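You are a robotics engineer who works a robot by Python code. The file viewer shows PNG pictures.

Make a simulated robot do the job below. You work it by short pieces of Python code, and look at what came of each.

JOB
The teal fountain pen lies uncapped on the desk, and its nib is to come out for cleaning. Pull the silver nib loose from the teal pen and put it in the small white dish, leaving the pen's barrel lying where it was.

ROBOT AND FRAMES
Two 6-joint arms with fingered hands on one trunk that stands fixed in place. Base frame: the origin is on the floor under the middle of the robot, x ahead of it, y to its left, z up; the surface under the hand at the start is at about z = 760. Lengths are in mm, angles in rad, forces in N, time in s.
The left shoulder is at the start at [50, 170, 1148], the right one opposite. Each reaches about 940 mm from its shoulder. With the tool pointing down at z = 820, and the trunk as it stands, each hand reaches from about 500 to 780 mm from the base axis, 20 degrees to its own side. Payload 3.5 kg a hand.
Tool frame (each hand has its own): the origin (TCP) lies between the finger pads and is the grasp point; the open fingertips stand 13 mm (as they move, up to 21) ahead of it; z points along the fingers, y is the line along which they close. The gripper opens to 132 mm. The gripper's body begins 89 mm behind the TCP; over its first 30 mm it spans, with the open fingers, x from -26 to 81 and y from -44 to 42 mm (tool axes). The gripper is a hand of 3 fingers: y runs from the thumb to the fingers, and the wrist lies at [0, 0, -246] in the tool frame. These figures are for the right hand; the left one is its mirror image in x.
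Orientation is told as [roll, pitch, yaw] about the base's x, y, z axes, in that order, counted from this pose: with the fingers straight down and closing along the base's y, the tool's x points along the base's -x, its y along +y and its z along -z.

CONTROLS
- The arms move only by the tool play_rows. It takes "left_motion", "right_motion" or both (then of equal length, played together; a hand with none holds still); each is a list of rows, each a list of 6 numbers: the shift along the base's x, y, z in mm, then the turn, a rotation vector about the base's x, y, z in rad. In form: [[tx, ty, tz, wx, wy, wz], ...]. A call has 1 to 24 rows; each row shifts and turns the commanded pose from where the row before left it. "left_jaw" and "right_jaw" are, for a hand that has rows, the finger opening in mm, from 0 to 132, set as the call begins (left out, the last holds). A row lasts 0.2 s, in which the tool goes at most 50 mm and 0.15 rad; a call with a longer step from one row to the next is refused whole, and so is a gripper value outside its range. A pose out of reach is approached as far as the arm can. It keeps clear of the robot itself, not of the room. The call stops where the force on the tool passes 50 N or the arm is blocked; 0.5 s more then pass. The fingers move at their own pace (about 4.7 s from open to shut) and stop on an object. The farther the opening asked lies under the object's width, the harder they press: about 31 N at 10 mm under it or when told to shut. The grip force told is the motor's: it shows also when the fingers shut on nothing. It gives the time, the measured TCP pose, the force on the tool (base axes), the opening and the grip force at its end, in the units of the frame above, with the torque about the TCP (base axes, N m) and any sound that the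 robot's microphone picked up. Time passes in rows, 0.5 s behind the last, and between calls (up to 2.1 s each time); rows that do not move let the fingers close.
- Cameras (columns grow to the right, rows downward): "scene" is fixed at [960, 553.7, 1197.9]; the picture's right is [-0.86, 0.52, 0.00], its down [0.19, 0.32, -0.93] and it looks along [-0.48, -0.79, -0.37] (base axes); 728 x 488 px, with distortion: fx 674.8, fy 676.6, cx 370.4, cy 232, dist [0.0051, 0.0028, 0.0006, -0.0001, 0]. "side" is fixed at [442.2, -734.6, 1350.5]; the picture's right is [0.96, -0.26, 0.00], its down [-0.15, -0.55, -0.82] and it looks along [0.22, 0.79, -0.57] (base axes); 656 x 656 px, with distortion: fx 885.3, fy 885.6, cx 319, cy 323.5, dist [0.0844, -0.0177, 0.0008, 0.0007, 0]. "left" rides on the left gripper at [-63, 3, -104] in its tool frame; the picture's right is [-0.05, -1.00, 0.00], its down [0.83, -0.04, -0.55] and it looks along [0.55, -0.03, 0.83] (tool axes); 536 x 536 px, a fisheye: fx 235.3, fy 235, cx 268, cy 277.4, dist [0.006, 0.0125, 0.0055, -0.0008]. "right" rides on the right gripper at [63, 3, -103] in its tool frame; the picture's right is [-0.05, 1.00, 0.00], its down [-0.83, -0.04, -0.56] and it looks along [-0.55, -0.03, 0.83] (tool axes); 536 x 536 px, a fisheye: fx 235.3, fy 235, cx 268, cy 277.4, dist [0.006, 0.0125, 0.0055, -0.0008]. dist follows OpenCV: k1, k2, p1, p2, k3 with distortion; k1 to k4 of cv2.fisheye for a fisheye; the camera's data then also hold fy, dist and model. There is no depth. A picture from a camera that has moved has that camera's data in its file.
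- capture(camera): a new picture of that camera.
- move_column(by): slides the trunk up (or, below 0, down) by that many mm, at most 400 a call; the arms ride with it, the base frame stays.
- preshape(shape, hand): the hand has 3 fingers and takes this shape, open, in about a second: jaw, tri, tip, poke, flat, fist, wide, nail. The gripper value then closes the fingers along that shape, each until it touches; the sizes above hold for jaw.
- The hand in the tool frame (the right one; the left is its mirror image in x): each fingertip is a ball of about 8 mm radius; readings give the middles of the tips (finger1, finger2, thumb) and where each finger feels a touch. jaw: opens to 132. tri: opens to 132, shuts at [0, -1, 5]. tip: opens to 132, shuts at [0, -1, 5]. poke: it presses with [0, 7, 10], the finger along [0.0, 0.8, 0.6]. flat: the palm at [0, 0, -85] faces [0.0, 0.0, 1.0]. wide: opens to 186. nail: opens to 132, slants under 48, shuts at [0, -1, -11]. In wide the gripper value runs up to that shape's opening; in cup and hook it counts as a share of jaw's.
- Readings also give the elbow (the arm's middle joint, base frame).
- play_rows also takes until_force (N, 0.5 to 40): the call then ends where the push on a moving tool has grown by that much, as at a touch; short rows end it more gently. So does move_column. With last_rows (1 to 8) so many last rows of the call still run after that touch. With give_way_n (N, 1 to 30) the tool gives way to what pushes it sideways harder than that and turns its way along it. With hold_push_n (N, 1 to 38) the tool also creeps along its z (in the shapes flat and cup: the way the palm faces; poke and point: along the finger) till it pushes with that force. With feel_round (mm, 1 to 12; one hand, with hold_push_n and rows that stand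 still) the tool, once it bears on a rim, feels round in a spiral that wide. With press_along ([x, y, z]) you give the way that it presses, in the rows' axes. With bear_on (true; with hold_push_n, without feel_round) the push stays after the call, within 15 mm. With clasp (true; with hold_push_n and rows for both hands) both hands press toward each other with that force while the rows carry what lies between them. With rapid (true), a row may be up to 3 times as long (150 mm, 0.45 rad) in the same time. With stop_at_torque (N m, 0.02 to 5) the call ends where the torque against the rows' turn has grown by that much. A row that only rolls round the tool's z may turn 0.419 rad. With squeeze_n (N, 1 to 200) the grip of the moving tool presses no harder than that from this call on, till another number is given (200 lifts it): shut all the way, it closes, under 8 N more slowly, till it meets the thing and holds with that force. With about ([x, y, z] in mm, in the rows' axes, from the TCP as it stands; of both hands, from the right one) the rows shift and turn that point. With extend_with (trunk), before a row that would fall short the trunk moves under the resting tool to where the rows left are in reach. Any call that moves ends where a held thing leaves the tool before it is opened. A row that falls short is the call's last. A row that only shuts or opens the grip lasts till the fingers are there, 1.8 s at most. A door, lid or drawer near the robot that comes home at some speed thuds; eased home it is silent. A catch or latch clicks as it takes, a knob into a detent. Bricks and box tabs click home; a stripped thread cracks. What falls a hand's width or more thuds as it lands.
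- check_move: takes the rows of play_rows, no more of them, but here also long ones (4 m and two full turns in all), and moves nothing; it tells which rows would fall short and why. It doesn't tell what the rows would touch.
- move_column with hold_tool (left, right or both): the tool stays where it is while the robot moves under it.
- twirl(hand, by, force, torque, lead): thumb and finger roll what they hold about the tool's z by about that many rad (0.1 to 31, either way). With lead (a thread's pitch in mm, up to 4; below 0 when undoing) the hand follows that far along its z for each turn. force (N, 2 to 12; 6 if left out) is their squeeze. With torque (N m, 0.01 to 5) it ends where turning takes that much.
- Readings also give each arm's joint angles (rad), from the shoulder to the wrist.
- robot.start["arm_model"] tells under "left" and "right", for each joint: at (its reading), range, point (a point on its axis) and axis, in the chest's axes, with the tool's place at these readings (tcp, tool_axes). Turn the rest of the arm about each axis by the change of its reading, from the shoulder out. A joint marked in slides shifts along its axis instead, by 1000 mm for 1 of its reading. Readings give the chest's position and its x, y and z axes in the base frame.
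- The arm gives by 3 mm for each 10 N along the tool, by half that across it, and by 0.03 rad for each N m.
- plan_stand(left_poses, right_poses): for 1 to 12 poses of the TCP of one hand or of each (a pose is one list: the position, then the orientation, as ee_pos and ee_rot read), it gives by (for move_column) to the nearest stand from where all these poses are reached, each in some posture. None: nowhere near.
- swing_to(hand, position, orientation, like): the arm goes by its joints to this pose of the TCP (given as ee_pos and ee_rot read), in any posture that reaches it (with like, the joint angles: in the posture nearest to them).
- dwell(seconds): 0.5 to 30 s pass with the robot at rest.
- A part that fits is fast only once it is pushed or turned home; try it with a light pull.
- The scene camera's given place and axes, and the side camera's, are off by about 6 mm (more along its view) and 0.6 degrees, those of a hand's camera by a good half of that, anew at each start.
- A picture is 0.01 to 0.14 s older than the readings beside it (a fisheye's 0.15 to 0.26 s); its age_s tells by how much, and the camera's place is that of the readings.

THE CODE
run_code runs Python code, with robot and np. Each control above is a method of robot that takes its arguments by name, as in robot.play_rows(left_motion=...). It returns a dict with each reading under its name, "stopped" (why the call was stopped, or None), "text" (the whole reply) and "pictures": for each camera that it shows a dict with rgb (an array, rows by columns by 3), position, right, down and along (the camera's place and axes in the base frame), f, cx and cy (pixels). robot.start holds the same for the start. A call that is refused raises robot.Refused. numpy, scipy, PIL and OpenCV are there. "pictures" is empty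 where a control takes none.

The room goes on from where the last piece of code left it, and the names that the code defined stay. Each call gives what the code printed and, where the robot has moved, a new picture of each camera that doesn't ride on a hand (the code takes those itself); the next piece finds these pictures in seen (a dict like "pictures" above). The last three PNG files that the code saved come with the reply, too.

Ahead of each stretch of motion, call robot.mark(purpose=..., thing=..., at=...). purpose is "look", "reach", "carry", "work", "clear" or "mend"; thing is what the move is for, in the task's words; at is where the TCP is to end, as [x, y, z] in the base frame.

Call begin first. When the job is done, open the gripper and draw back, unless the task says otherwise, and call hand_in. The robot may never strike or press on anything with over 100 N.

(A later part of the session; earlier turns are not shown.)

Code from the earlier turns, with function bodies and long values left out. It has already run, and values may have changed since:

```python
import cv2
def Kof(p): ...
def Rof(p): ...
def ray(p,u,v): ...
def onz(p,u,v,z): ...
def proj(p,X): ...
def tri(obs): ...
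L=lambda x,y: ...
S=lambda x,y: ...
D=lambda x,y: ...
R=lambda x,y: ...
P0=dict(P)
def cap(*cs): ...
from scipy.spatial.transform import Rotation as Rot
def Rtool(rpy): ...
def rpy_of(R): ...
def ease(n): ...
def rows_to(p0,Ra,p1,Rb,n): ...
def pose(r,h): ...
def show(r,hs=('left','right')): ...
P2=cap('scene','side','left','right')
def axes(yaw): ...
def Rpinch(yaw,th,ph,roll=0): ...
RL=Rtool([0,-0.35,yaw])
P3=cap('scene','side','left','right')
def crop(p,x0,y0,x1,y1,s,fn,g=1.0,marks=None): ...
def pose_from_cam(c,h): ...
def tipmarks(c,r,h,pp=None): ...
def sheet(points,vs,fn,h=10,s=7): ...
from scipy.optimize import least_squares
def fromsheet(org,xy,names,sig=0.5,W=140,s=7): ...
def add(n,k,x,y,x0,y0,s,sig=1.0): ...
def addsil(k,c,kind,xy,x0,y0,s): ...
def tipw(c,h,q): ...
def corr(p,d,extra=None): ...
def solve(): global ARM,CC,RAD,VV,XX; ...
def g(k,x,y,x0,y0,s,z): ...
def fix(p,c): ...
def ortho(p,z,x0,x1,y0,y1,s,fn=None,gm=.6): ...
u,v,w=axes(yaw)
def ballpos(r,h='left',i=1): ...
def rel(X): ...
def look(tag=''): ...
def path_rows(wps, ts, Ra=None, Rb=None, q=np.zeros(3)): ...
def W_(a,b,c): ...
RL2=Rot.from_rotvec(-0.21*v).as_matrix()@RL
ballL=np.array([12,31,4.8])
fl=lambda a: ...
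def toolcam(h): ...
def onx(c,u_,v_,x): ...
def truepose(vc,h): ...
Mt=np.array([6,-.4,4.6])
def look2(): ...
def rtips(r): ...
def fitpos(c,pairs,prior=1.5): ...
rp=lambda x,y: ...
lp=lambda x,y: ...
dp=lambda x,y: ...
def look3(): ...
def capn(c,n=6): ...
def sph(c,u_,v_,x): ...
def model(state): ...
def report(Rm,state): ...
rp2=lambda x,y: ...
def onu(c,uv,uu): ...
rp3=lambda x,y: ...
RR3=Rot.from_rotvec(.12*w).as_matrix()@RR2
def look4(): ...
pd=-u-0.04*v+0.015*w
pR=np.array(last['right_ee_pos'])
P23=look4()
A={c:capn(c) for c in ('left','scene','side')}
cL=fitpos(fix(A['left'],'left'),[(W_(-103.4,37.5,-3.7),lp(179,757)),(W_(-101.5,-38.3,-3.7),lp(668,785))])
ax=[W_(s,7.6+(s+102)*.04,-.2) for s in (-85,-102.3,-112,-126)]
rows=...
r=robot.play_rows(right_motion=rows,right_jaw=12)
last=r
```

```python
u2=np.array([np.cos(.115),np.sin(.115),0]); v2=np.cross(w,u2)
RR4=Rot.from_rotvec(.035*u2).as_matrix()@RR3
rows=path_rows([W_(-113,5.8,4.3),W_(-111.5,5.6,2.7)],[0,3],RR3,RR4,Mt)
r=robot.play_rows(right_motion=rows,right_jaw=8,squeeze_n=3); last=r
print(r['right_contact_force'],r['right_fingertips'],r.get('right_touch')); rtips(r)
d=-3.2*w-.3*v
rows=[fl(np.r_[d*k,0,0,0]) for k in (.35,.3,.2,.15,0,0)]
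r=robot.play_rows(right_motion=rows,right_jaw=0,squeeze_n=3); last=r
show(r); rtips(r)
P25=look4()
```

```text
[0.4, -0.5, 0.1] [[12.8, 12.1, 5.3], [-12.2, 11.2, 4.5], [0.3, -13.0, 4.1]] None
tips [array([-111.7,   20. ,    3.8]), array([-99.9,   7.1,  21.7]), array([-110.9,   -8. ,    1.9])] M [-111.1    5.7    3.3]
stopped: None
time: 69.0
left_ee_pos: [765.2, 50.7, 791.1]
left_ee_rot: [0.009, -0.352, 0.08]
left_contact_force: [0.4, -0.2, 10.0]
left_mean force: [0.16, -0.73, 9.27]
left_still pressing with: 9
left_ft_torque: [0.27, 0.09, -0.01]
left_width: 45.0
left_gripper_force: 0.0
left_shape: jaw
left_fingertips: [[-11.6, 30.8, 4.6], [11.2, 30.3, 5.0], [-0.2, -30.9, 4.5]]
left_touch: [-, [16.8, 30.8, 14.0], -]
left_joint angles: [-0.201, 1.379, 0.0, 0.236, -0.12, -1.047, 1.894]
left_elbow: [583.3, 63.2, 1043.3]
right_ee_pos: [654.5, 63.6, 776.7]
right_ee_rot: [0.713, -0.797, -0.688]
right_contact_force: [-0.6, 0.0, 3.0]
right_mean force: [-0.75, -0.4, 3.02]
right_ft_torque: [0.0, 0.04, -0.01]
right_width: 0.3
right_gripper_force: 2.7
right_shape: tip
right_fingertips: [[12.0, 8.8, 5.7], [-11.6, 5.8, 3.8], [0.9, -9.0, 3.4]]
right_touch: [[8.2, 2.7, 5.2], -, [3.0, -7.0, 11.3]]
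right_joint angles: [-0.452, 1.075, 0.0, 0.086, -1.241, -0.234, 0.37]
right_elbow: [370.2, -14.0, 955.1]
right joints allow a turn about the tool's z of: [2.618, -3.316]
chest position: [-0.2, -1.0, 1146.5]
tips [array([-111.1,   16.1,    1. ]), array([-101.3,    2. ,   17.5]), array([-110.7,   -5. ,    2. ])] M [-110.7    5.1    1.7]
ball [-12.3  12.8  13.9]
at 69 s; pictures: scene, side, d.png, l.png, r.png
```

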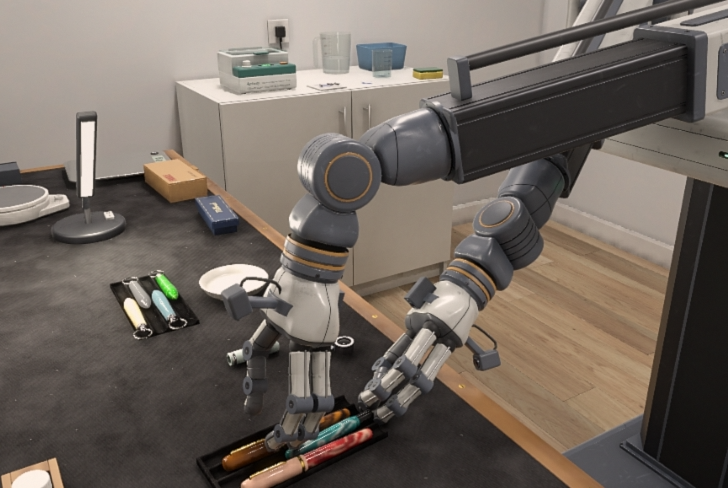

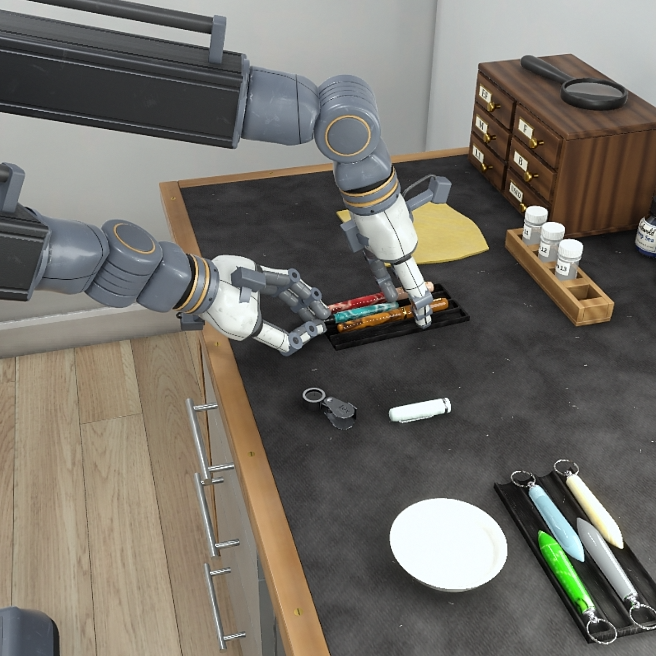

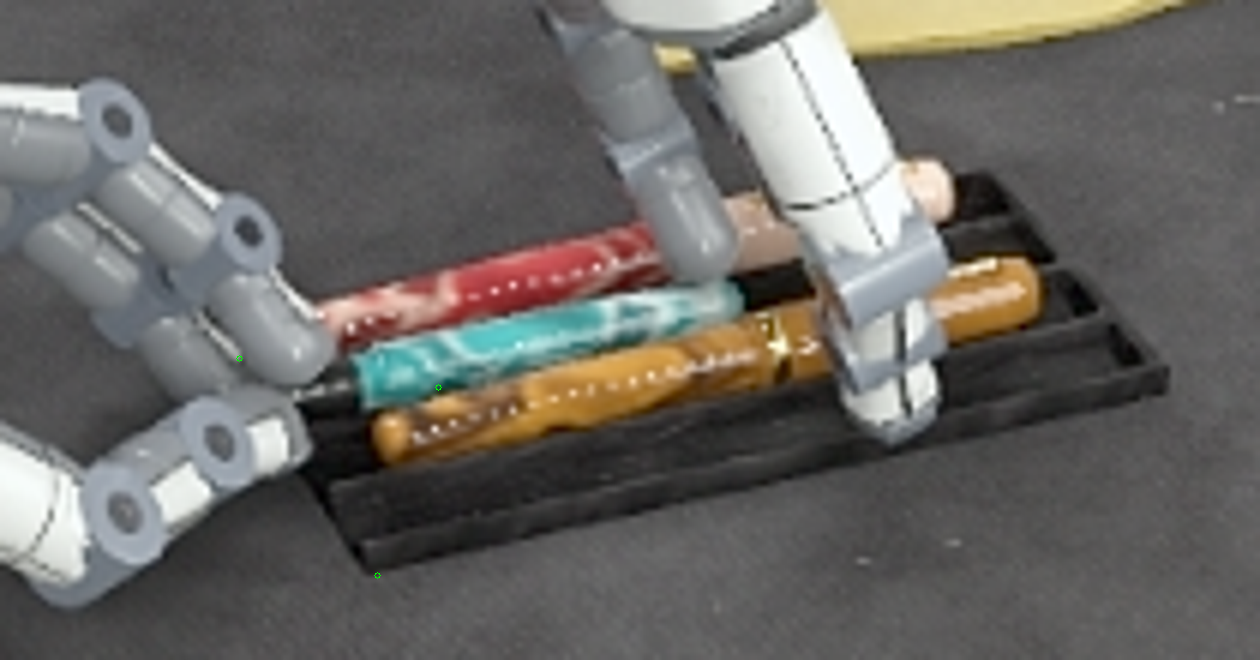

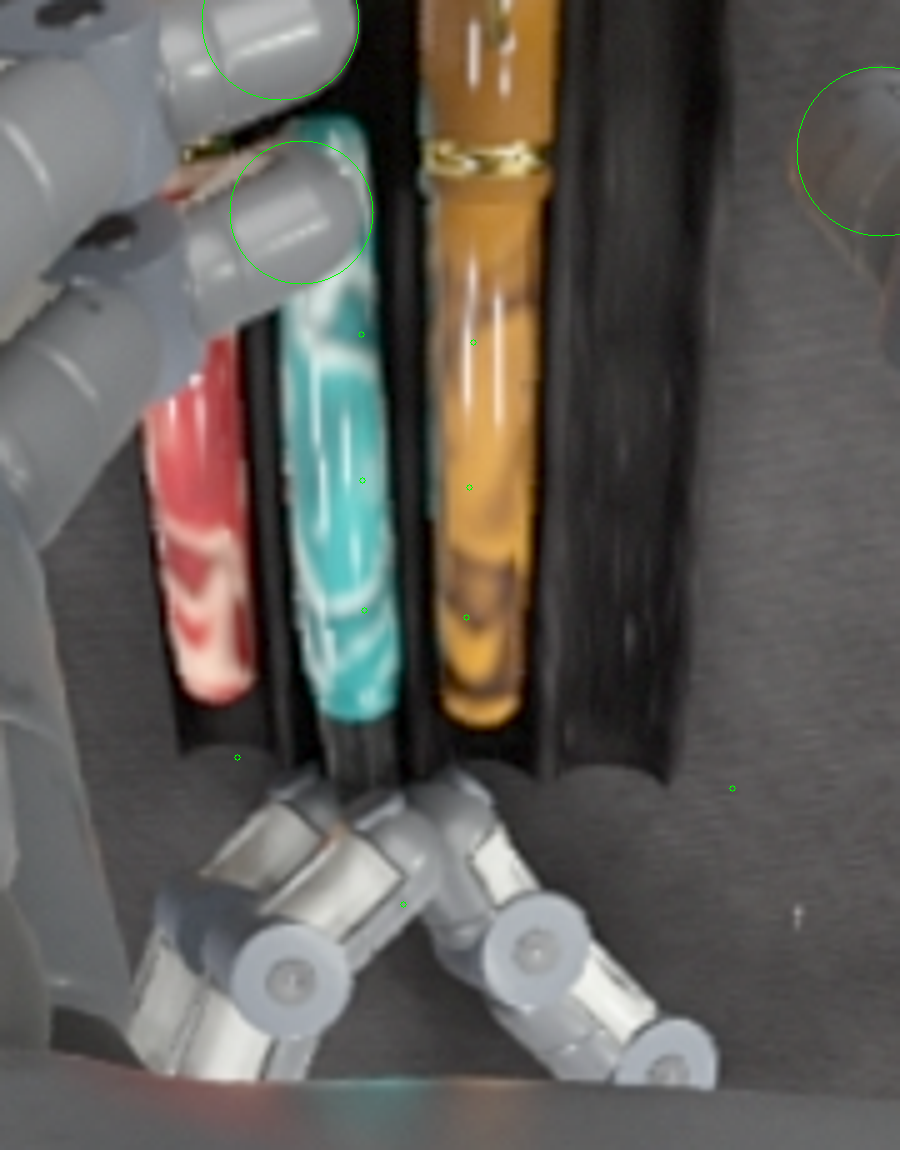

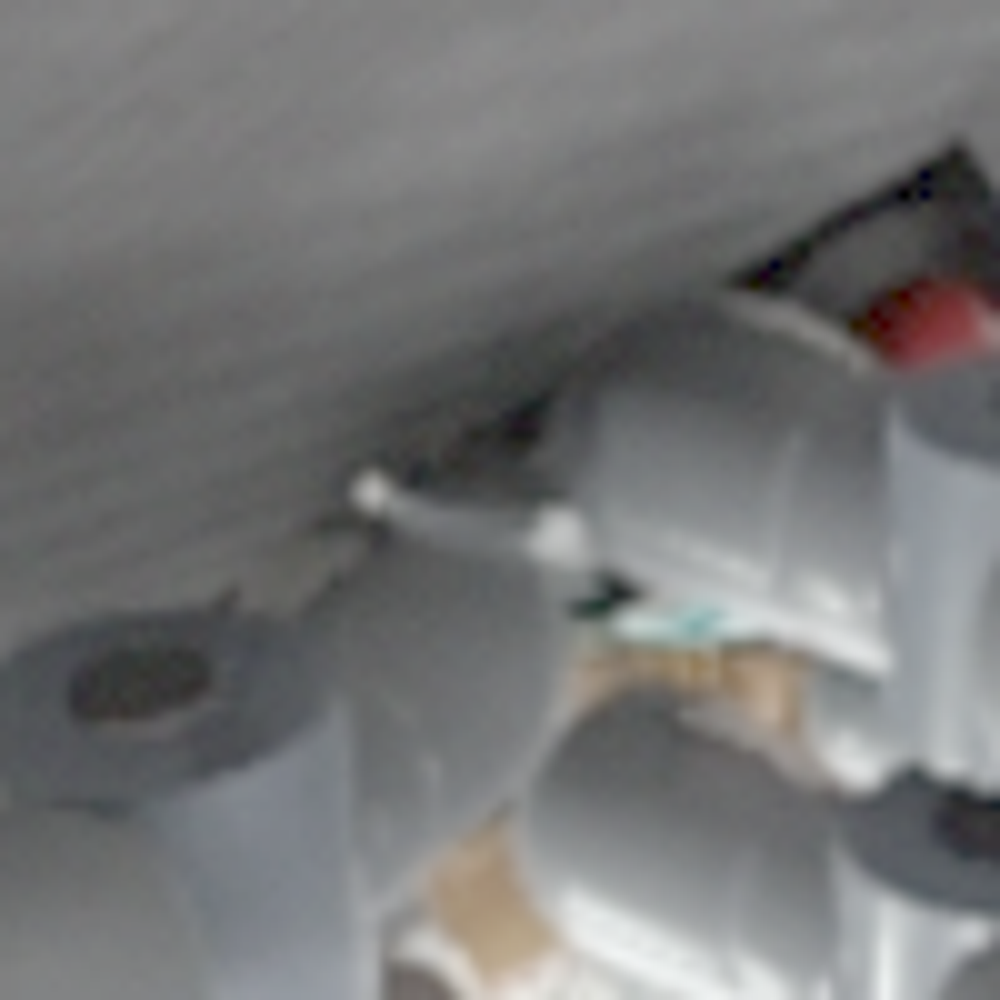

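```python
pR=np.array(last['right_ee_pos'])
robot.mark(purpose="work",thing="silver nib",at=fl(pR-20*u2+2*w))
rows=[fl(np.r_[a*w-b*u2,0,0,0]) for a,b in ((.9,0),(.7,.3),(.3,1),(0,1.3),(0,1.3),(0,1.1))]
r=robot.play_rows(right_motion=rows); last=r
show(r,['right']); rtips(r)
P26=look4()
crop(P26['scene'],340,365,440,440,11,'d.png',.55)
```

```text
stopped: None
time: 70.4
right_ee_pos: [650.2, 63.7, 777.0]
right_ee_rot: [0.713, -0.797, -0.688]
right_contact_force: [0.5, 0.7, 0.4]
right_ft_torque: [0.01, -0.02, 0.04]
right_width: 0.3
right_gripper_force: 2.5
right_shape: tip
right_fingertips: [[11.7, 7.1, 6.0], [-11.6, 5.8, 3.8], [0.9, -9.0, 3.4]]
right_touch: [[8.7, 1.9, 6.6], -, [5.8, -3.3, 5.9]]
right_joint angles: [-0.456, 1.073, 0.0, 0.08, -1.25, -0.236, 0.382]
right_elbow: [367.6, -16.6, 954.4]
right joints allow a turn about the tool's z of: [2.618, -3.316]
chest position: [0.2, -1.0, 1146.4]
tips [array([-115.3,   14.9,    0.6]), array([-105.6,    2.4,   17.8]), array([-114.9,   -4.5,    2.3])] M [-115.     5.5    2. ]
ball [-12.3  12.6  13.9]
at 70 s; pictures: scene, side, l.png, r.png, d.png
```

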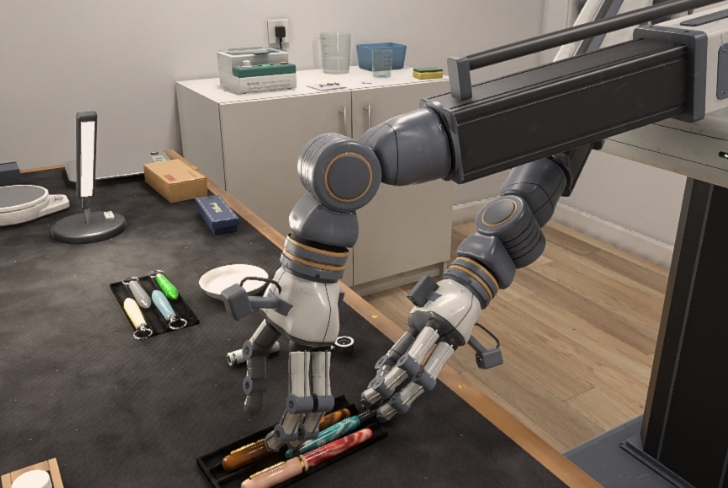

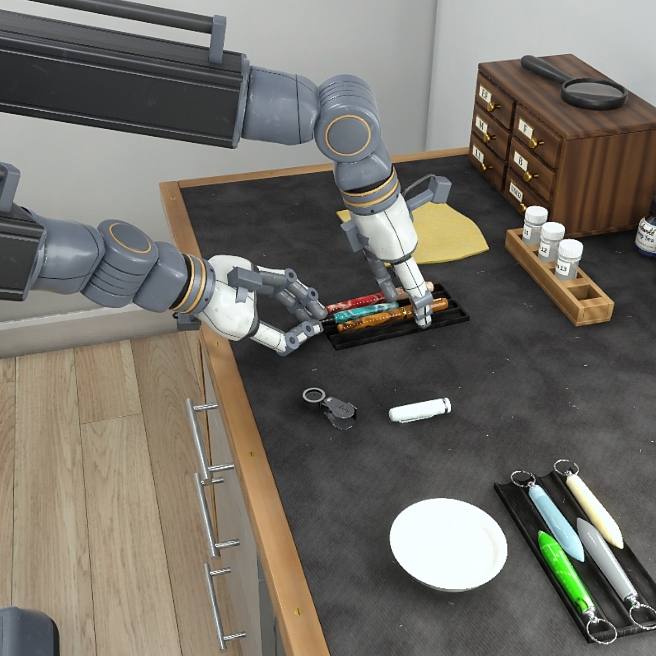

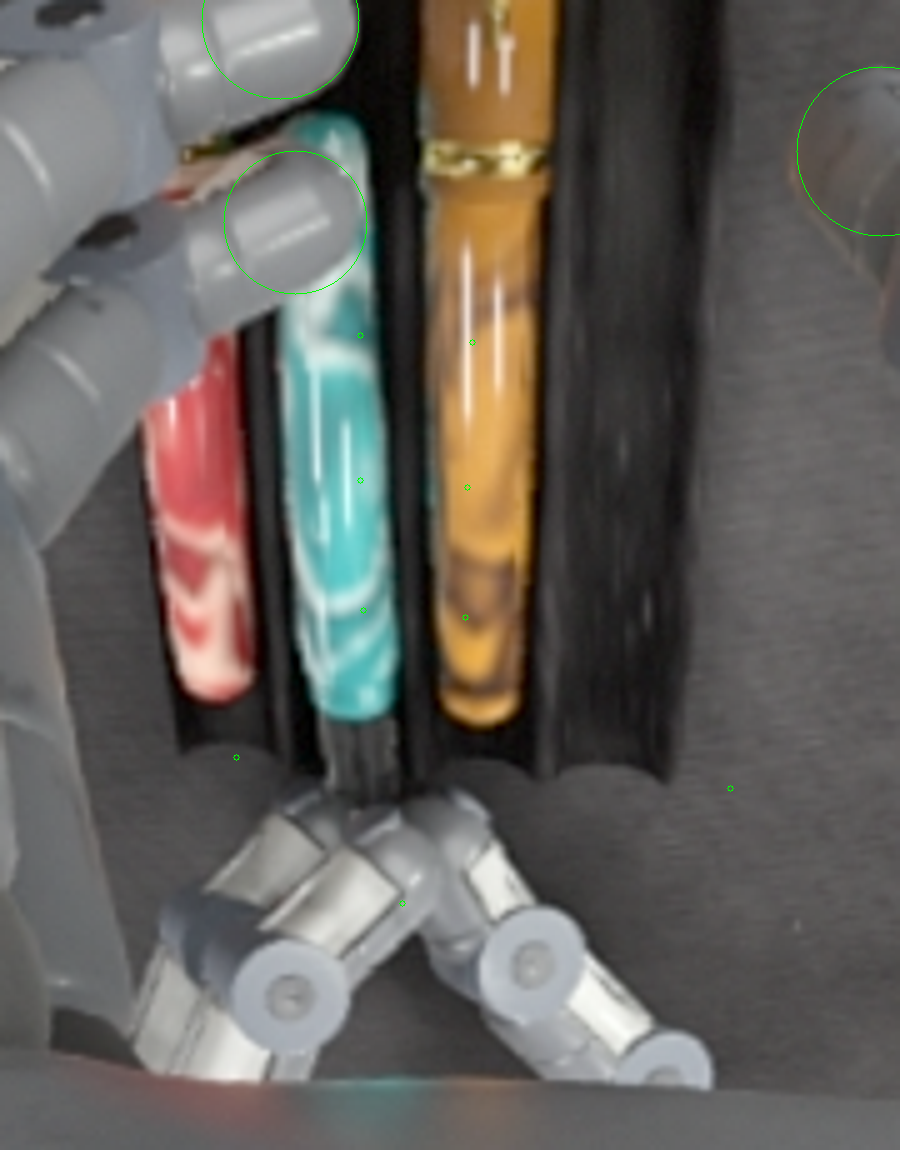

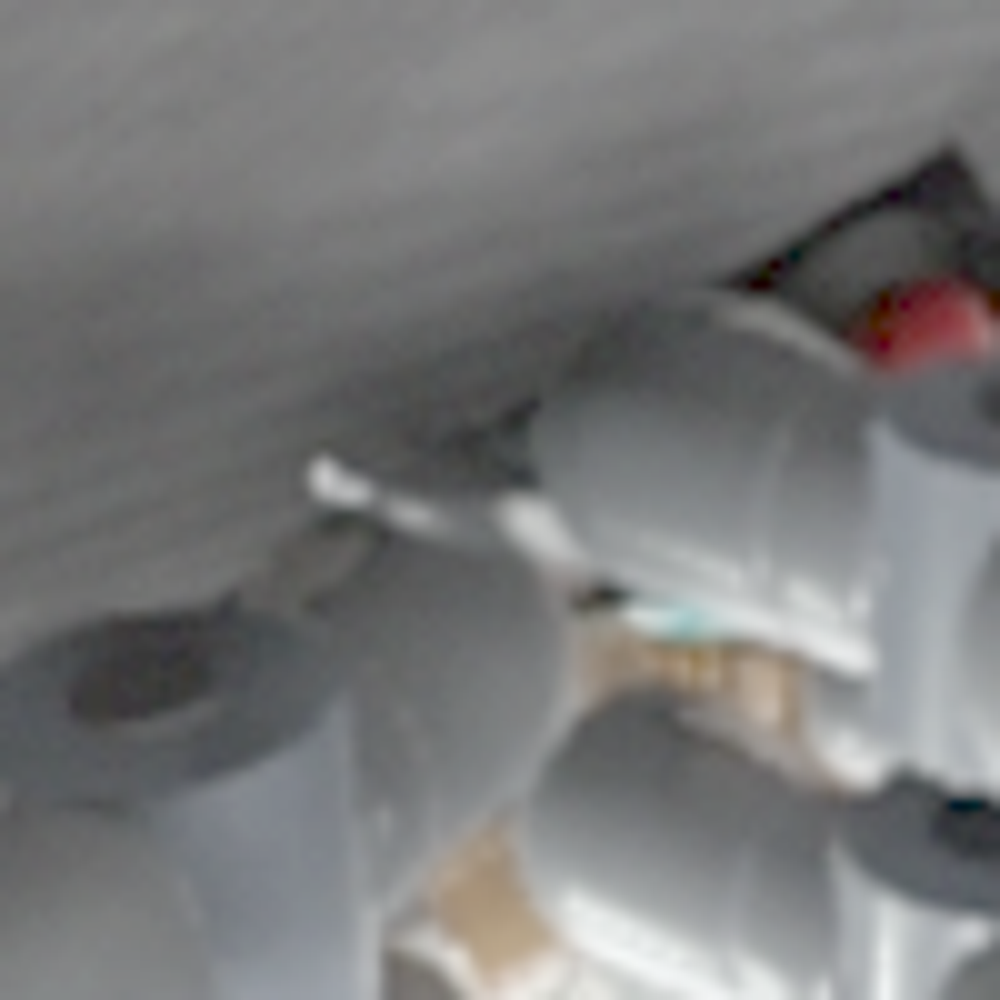

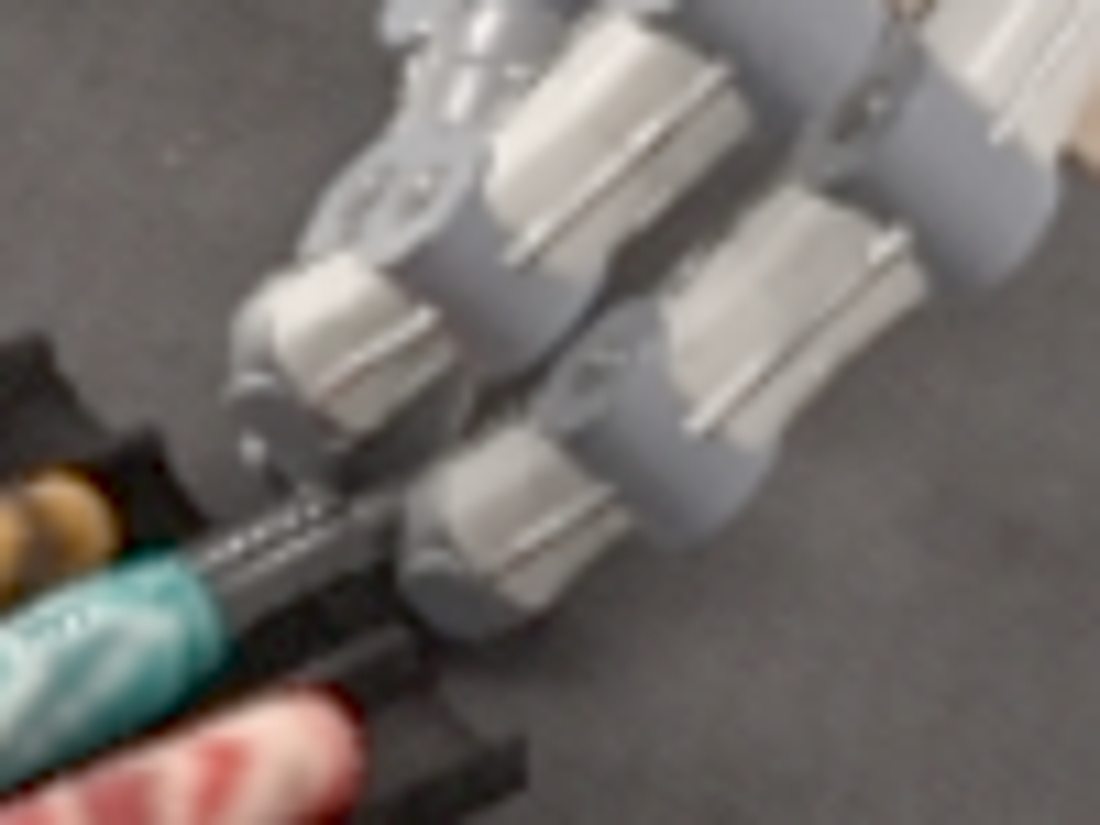

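```python
rows=[fl(np.r_[a*w-b*u2,0,0,0]) for a,b in ((.6,1),(.4,2),(0,2.5),(0,3),(0,3),(0,2.5),(0,1.5))]
r=robot.play_rows(right_motion=rows); last=r
show(r,['right']); rtips(r)
P27=look4()
crop(P27['scene'],340,365,440,440,11,'d.png',.55)
```

```text
stopped: None
time: 72.0
right_ee_pos: [635.9, 60.7, 779.0]
right_ee_rot: [0.713, -0.797, -0.688]
right_contact_force: [-0.9, -0.7, 0.2]
right_ft_torque: [-0.03, -0.01, -0.01]
right_width: 0.3
right_gripper_force: 2.8
right_shape: tip
right_fingertips: [[11.7, 7.1, 6.0], [-11.6, 5.8, 3.8], [0.9, -9.0, 3.4]]
right_touch: [[8.2, 2.4, 6.8], -, [6.4, -3.4, 6.2]]
right_joint angles: [-0.468, 1.059, 0.0, 0.066, -1.307, -0.241, 0.447]
right_elbow: [351.3, -18.6, 958.5]
right joints allow a turn about the tool's z of: [2.618, -3.491]
chest position: [0.1, -1.0, 1146.5]
tips [array([-129.8,   13. ,    2.6]), array([-120.1,    0.4,   19.8]), array([-129.4,   -6.5,    4.3])] M [-129.4    3.5    4. ]
ball [-12.2  12.7  13.9]
at 72 s; pictures: scene, side, l.png, r.png, d.png
```

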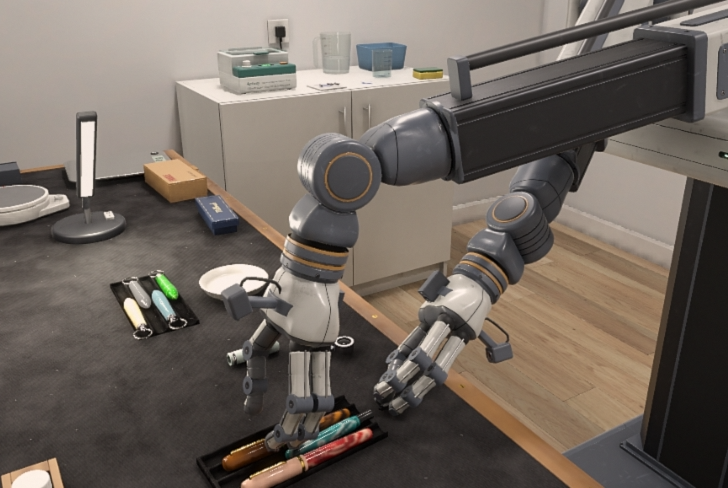

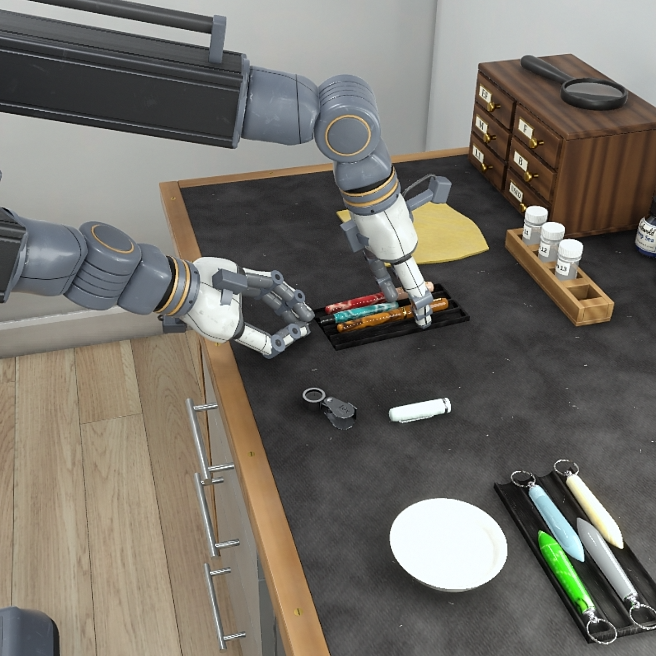

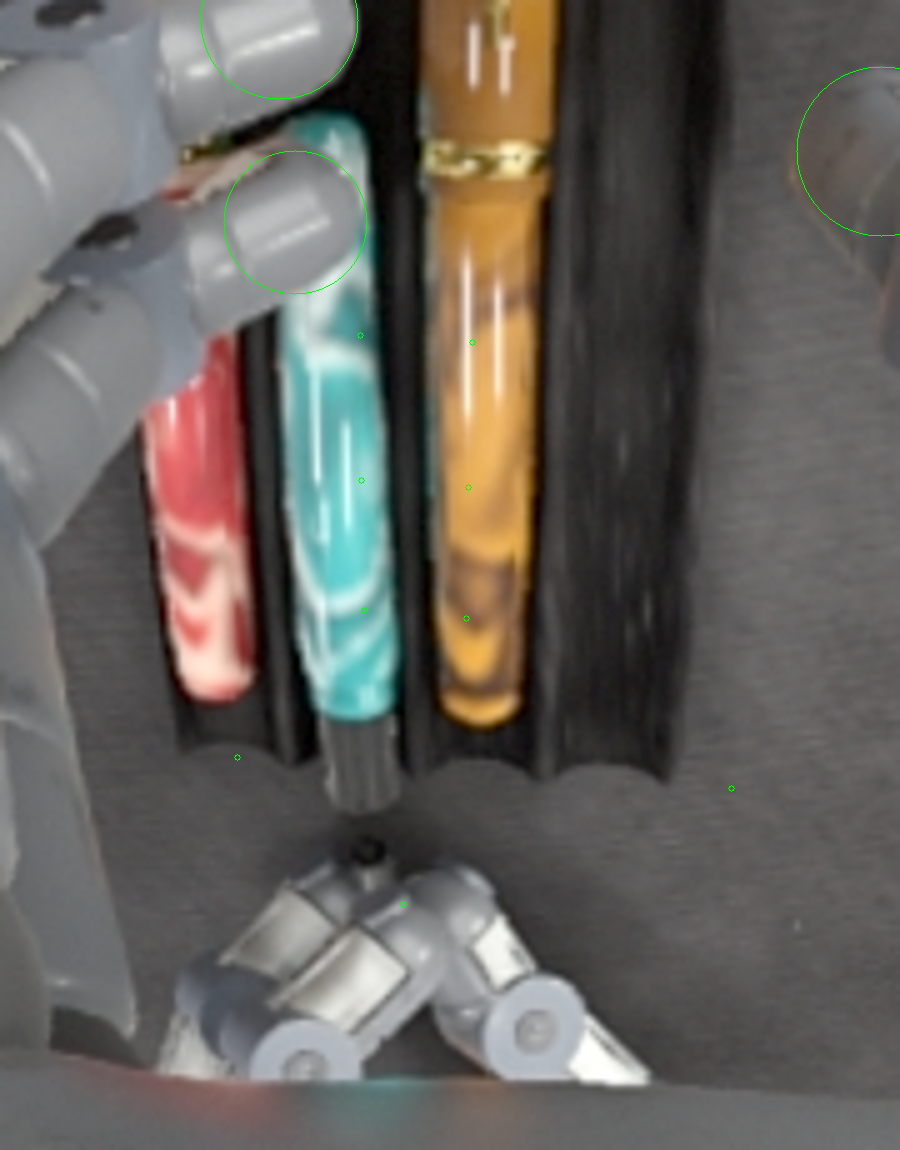

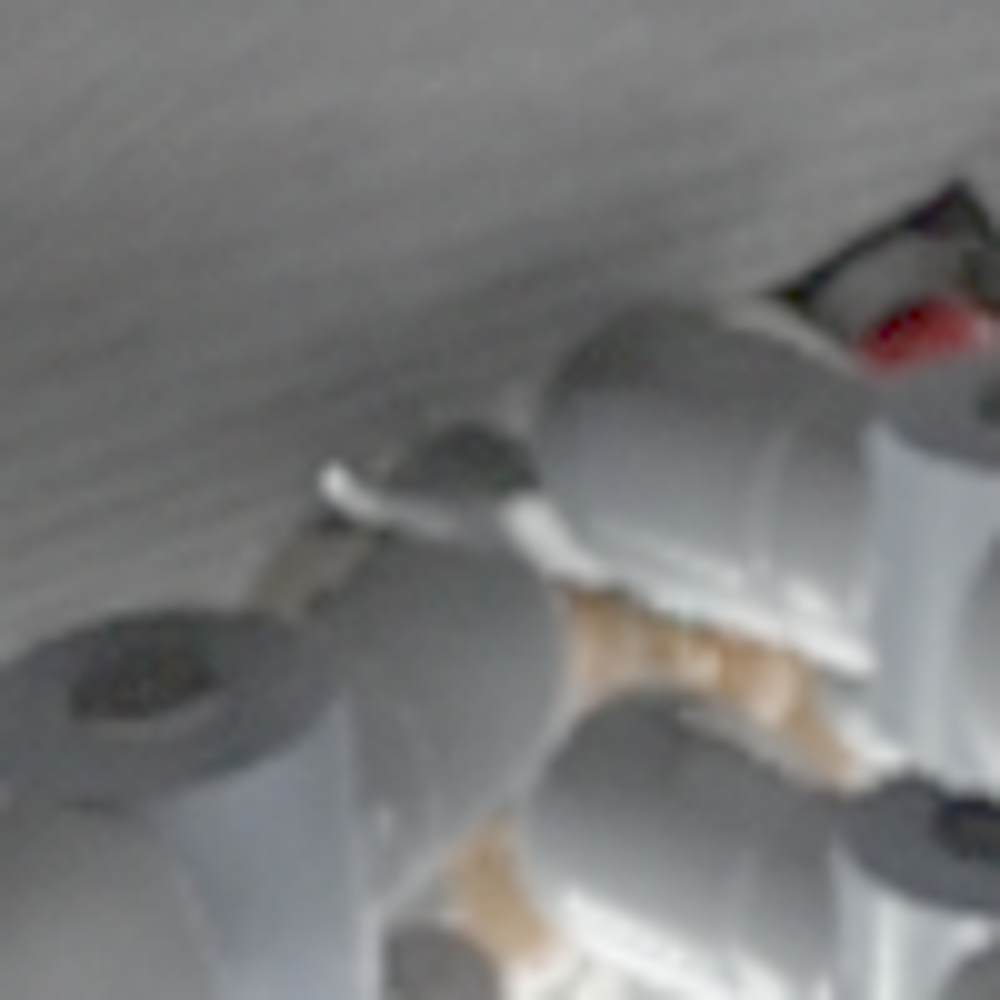

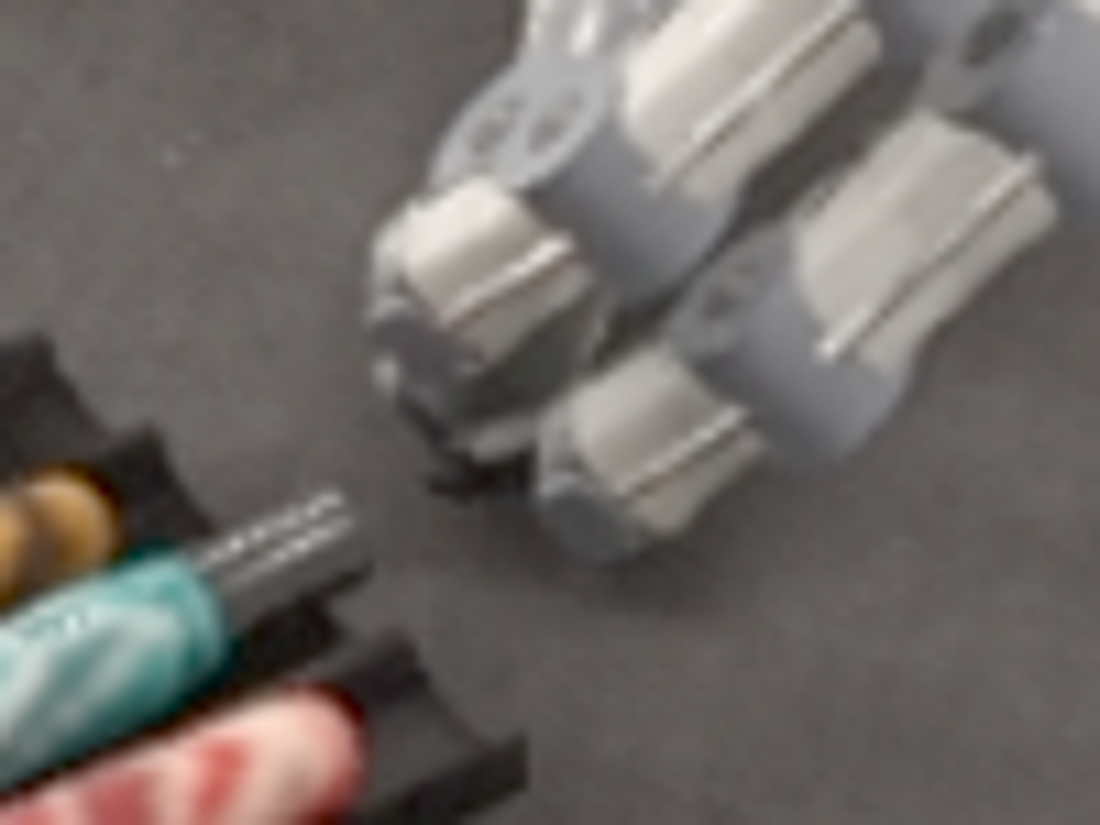

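```python
def blob(p,seed,th):
    g_=p['rgb'].min(2).astype(np.uint8); m=(g_>th).astype(np.uint8); n,lab=cv2.connectedComponents(m); mm=(lab==lab[seed[1],seed[0]]).astype(np.uint8)
    return max(cv2.findContours(mm,cv2.RETR_EXTERNAL,cv2.CHAIN_APPROX_NONE)[0],key=len)[:,0].astype(float)
sets=[(VV['R0'],blob(P0['right'],(310,233),130)),(VV['R2'],blob(P2['right'],(107,211),130))]
cD=blob(P3['side'],(448,540),170); sets.append((VV['D'],cD[cD[:,1]<560]))
rays=[(c_['position'],np.array([ray(c_,*q) for q in pts_[::3]])) for c_,pts_ in sets]
def f(x): return np.concatenate([np.linalg.norm((o+d*((x[2]-o[2])/d[:,2:3]))[:,:2]-x[:2],axis=1)-x[3] for o,d in rays])
s=least_squares(f,[678,-282,778,45],loss='soft_l1'); DISH=s.x; print(DISH.round(1),f(s.x).std())
circ=lambda r_,z:[[DISH[0]+r_*np.cos(a),DISH[1]+r_*np.sin(a),z] for a in np.linspace(0,6.28,24)]
crop(P2['right'],60,165,155,260,9,'r.png',3,[tuple(q) for q in proj(VV['R2'],circ(DISH[3],DISH[2])+circ(30,764))])
crop(P27['scene'],185,250,285,315,10,'s.png',2,[tuple(q) for q in proj(VV['S'],circ(DISH[3],DISH[2]))])
crop(P27['side'],375,485,520,605,7,'d.png',3,[tuple(q) for q in proj(VV['D'],circ(DISH[3],DISH[2])+circ(30,764))])
```

```text
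[ 676.5 -282.7  780.5   48.1] 0.5991931045360944
at 72 s; pictures: r.png, s.png, d.png
```

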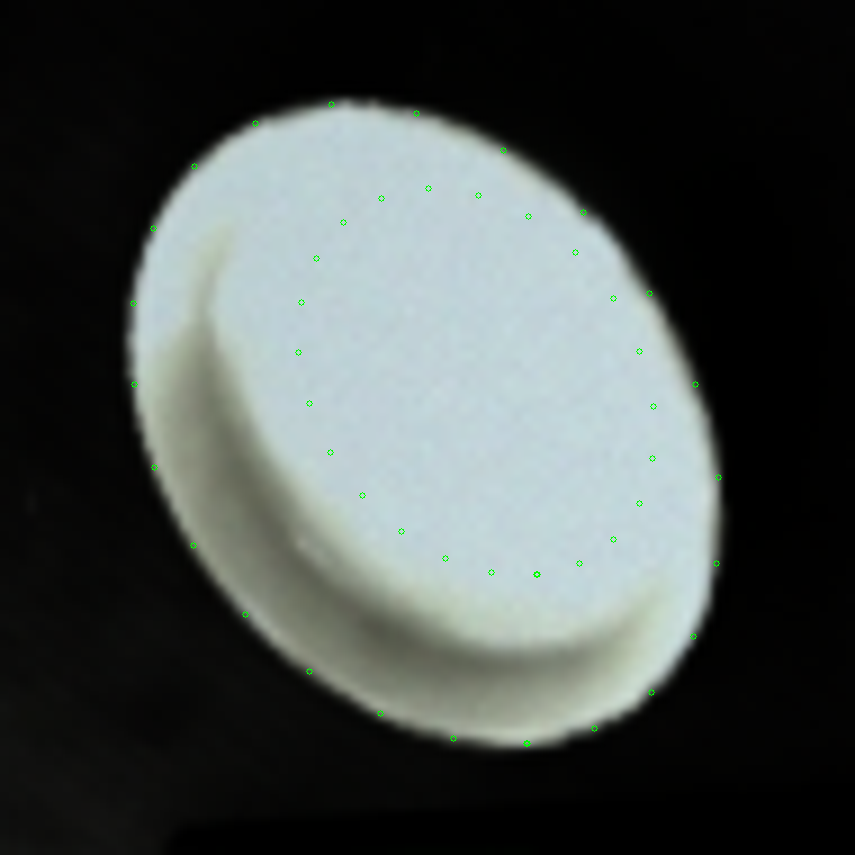

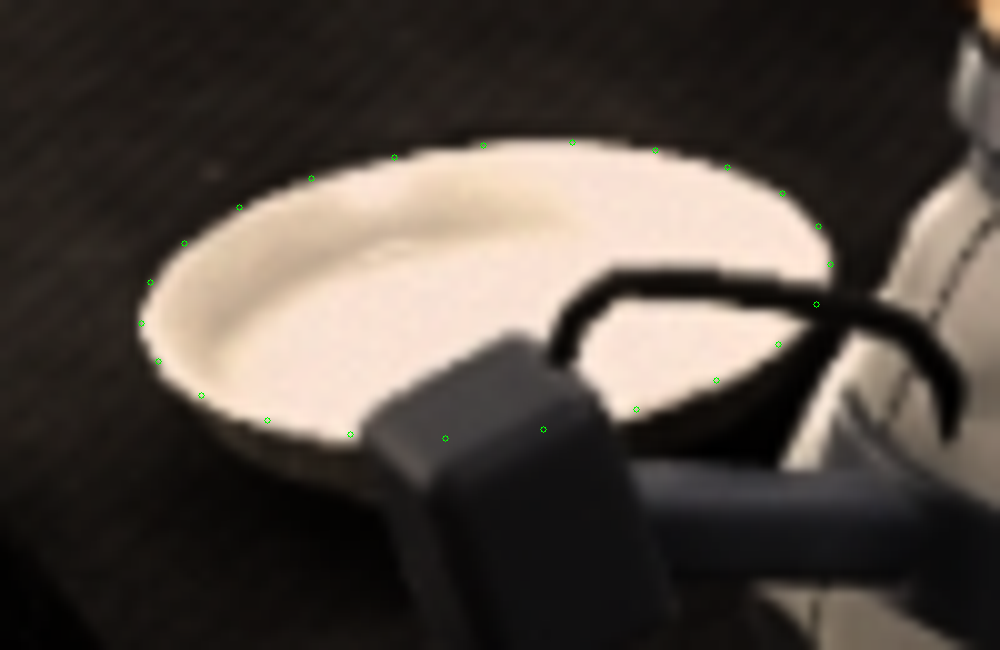

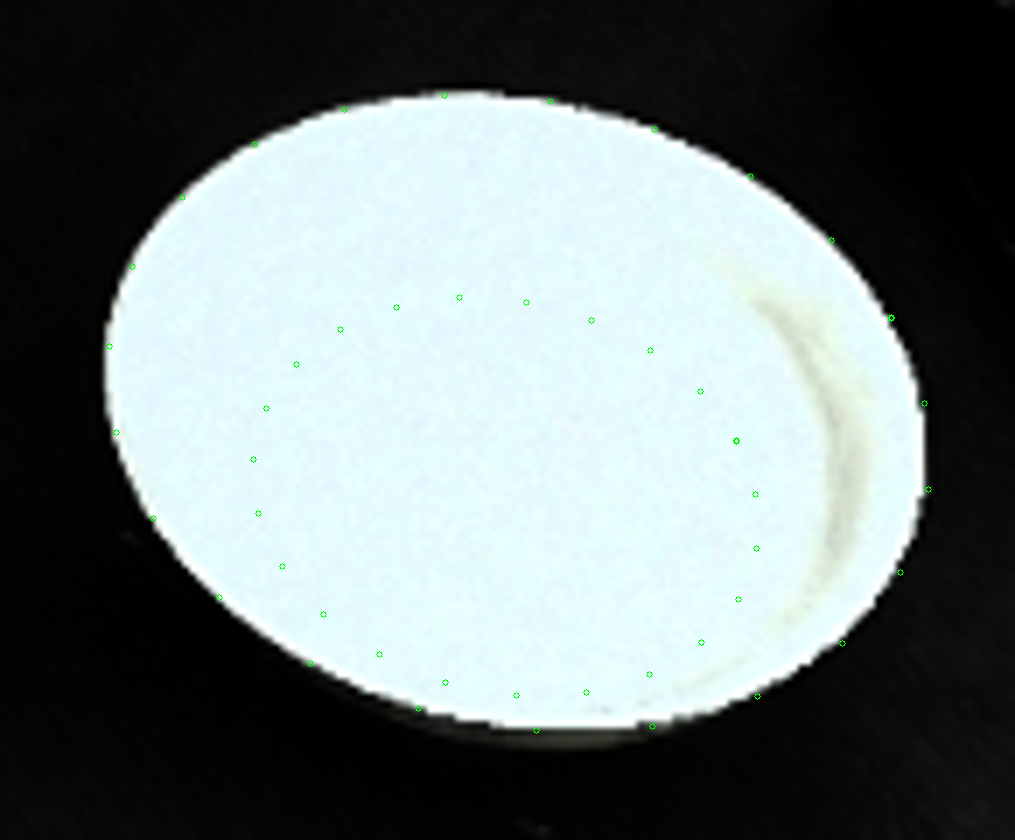

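```python
RR5=Rpinch(0.05,np.radians(35),np.radians(33),0.0)
M0=W_(-130,4.3,2.4); M1=np.array([DISH[0]+4,DISH[1]+3,788])
rr=path_rows([M0,M0+[-3,-2,10],M0+[-3,-25,33],[655,-110,822],[676,-250,818],M1+[0,2,12],M1],[0,2,5,10,15,18,20],RR4,RR5,Mt)
rl=path_rows([W_(-12.3,11.8,11.5),W_(-12.3,11.8,25)],[0,4],RL,RL,ballL)+path_rows([W_(-12.3,11.8,25),W_(-22,11.3,29),W_(-70,9.5,30),W_(-110,7.8,24),W_(-115,7.6,17)],[0,4,10,14,16],RL,RL2,ballL)
ck=robot.check_move(left_motion=rl,right_motion=rr); print(ck['text'])
assert 'every row' in ck['text']
robot.mark(purpose="carry",thing="silver nib",at=fl(M1-[0,0,12]-RR5@Mt))
r=robot.play_rows(left_motion=rl,right_motion=rr); last=r
show(r); p,Rm=pose(r,'right'); print(p+Rm@Mt+ARM['right']); print(rel(ballpos(r)))
P28=look4()
crop(P28['right'],140,140,400,400,4,'r.png',1)
```

```text
every row is in reach
left fingertips at the last pose, as now bent (base frame): [[671.0, 70.0, 797.0], [651.0, 69.0, 784.0], [665.0, 8.0, 791.0]]
right fingertips at the last pose, as now bent (base frame): [[679.0, -269.0, 787.0], [694.0, -283.0, 799.0], [680.0, -288.0, 790.0]]
stopped: None
time: 77.2
left_ee_pos: [660.8, 39.2, 793.9]
left_ee_rot: [0.002, -0.555, 0.081]
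left_contact_force: [0.3, -0.3, 0.2]
left_ft_torque: [0.02, -0.01, 0.02]
left_width: 45.5
left_gripper_force: 0.0
left_shape: jaw
left_fingertips: [[-11.6, 30.8, 4.6], [12.2, 31.0, 4.6], [-0.2, -30.9, 4.5]]
left_joint angles: [-0.286, 1.293, 0.0, 0.101, -0.272, -0.787, 2.082]
left_elbow: [440.0, 55.4, 1036.3]
right_ee_pos: [682.3, -281.4, 795.1]
right_ee_rot: [0.367, -0.499, -0.617]
right_contact_force: [-0.4, -0.3, -0.2]
right_ft_torque: [0.02, 0.02, -0.01]
right_width: 0.3
right_gripper_force: 2.9
right_shape: tip
right_fingertips: [[12.1, 4.0, 5.1], [-12.5, 5.3, 4.9], [0.3, -5.7, 2.9]]
right_joint angles: [0.239, 1.283, 0.0, 0.106, 0.262, -0.712, -1.436]
right_elbow: [448.2, -265.0, 1028.0]
left joints allow a turn about the tool's z of: [5.061, -0.873]
right joints allow a turn about the tool's z of: [4.363, -1.571]
chest position: [0.2, -0.6, 1146.6]
[ 680.66586883 -279.44362323  788.71911923]
[-115.3   10.    14.7]
ball [-115.     7.6   15.8]
at 77 s; pictures: scene, side, d.png, l.png, r.png
```

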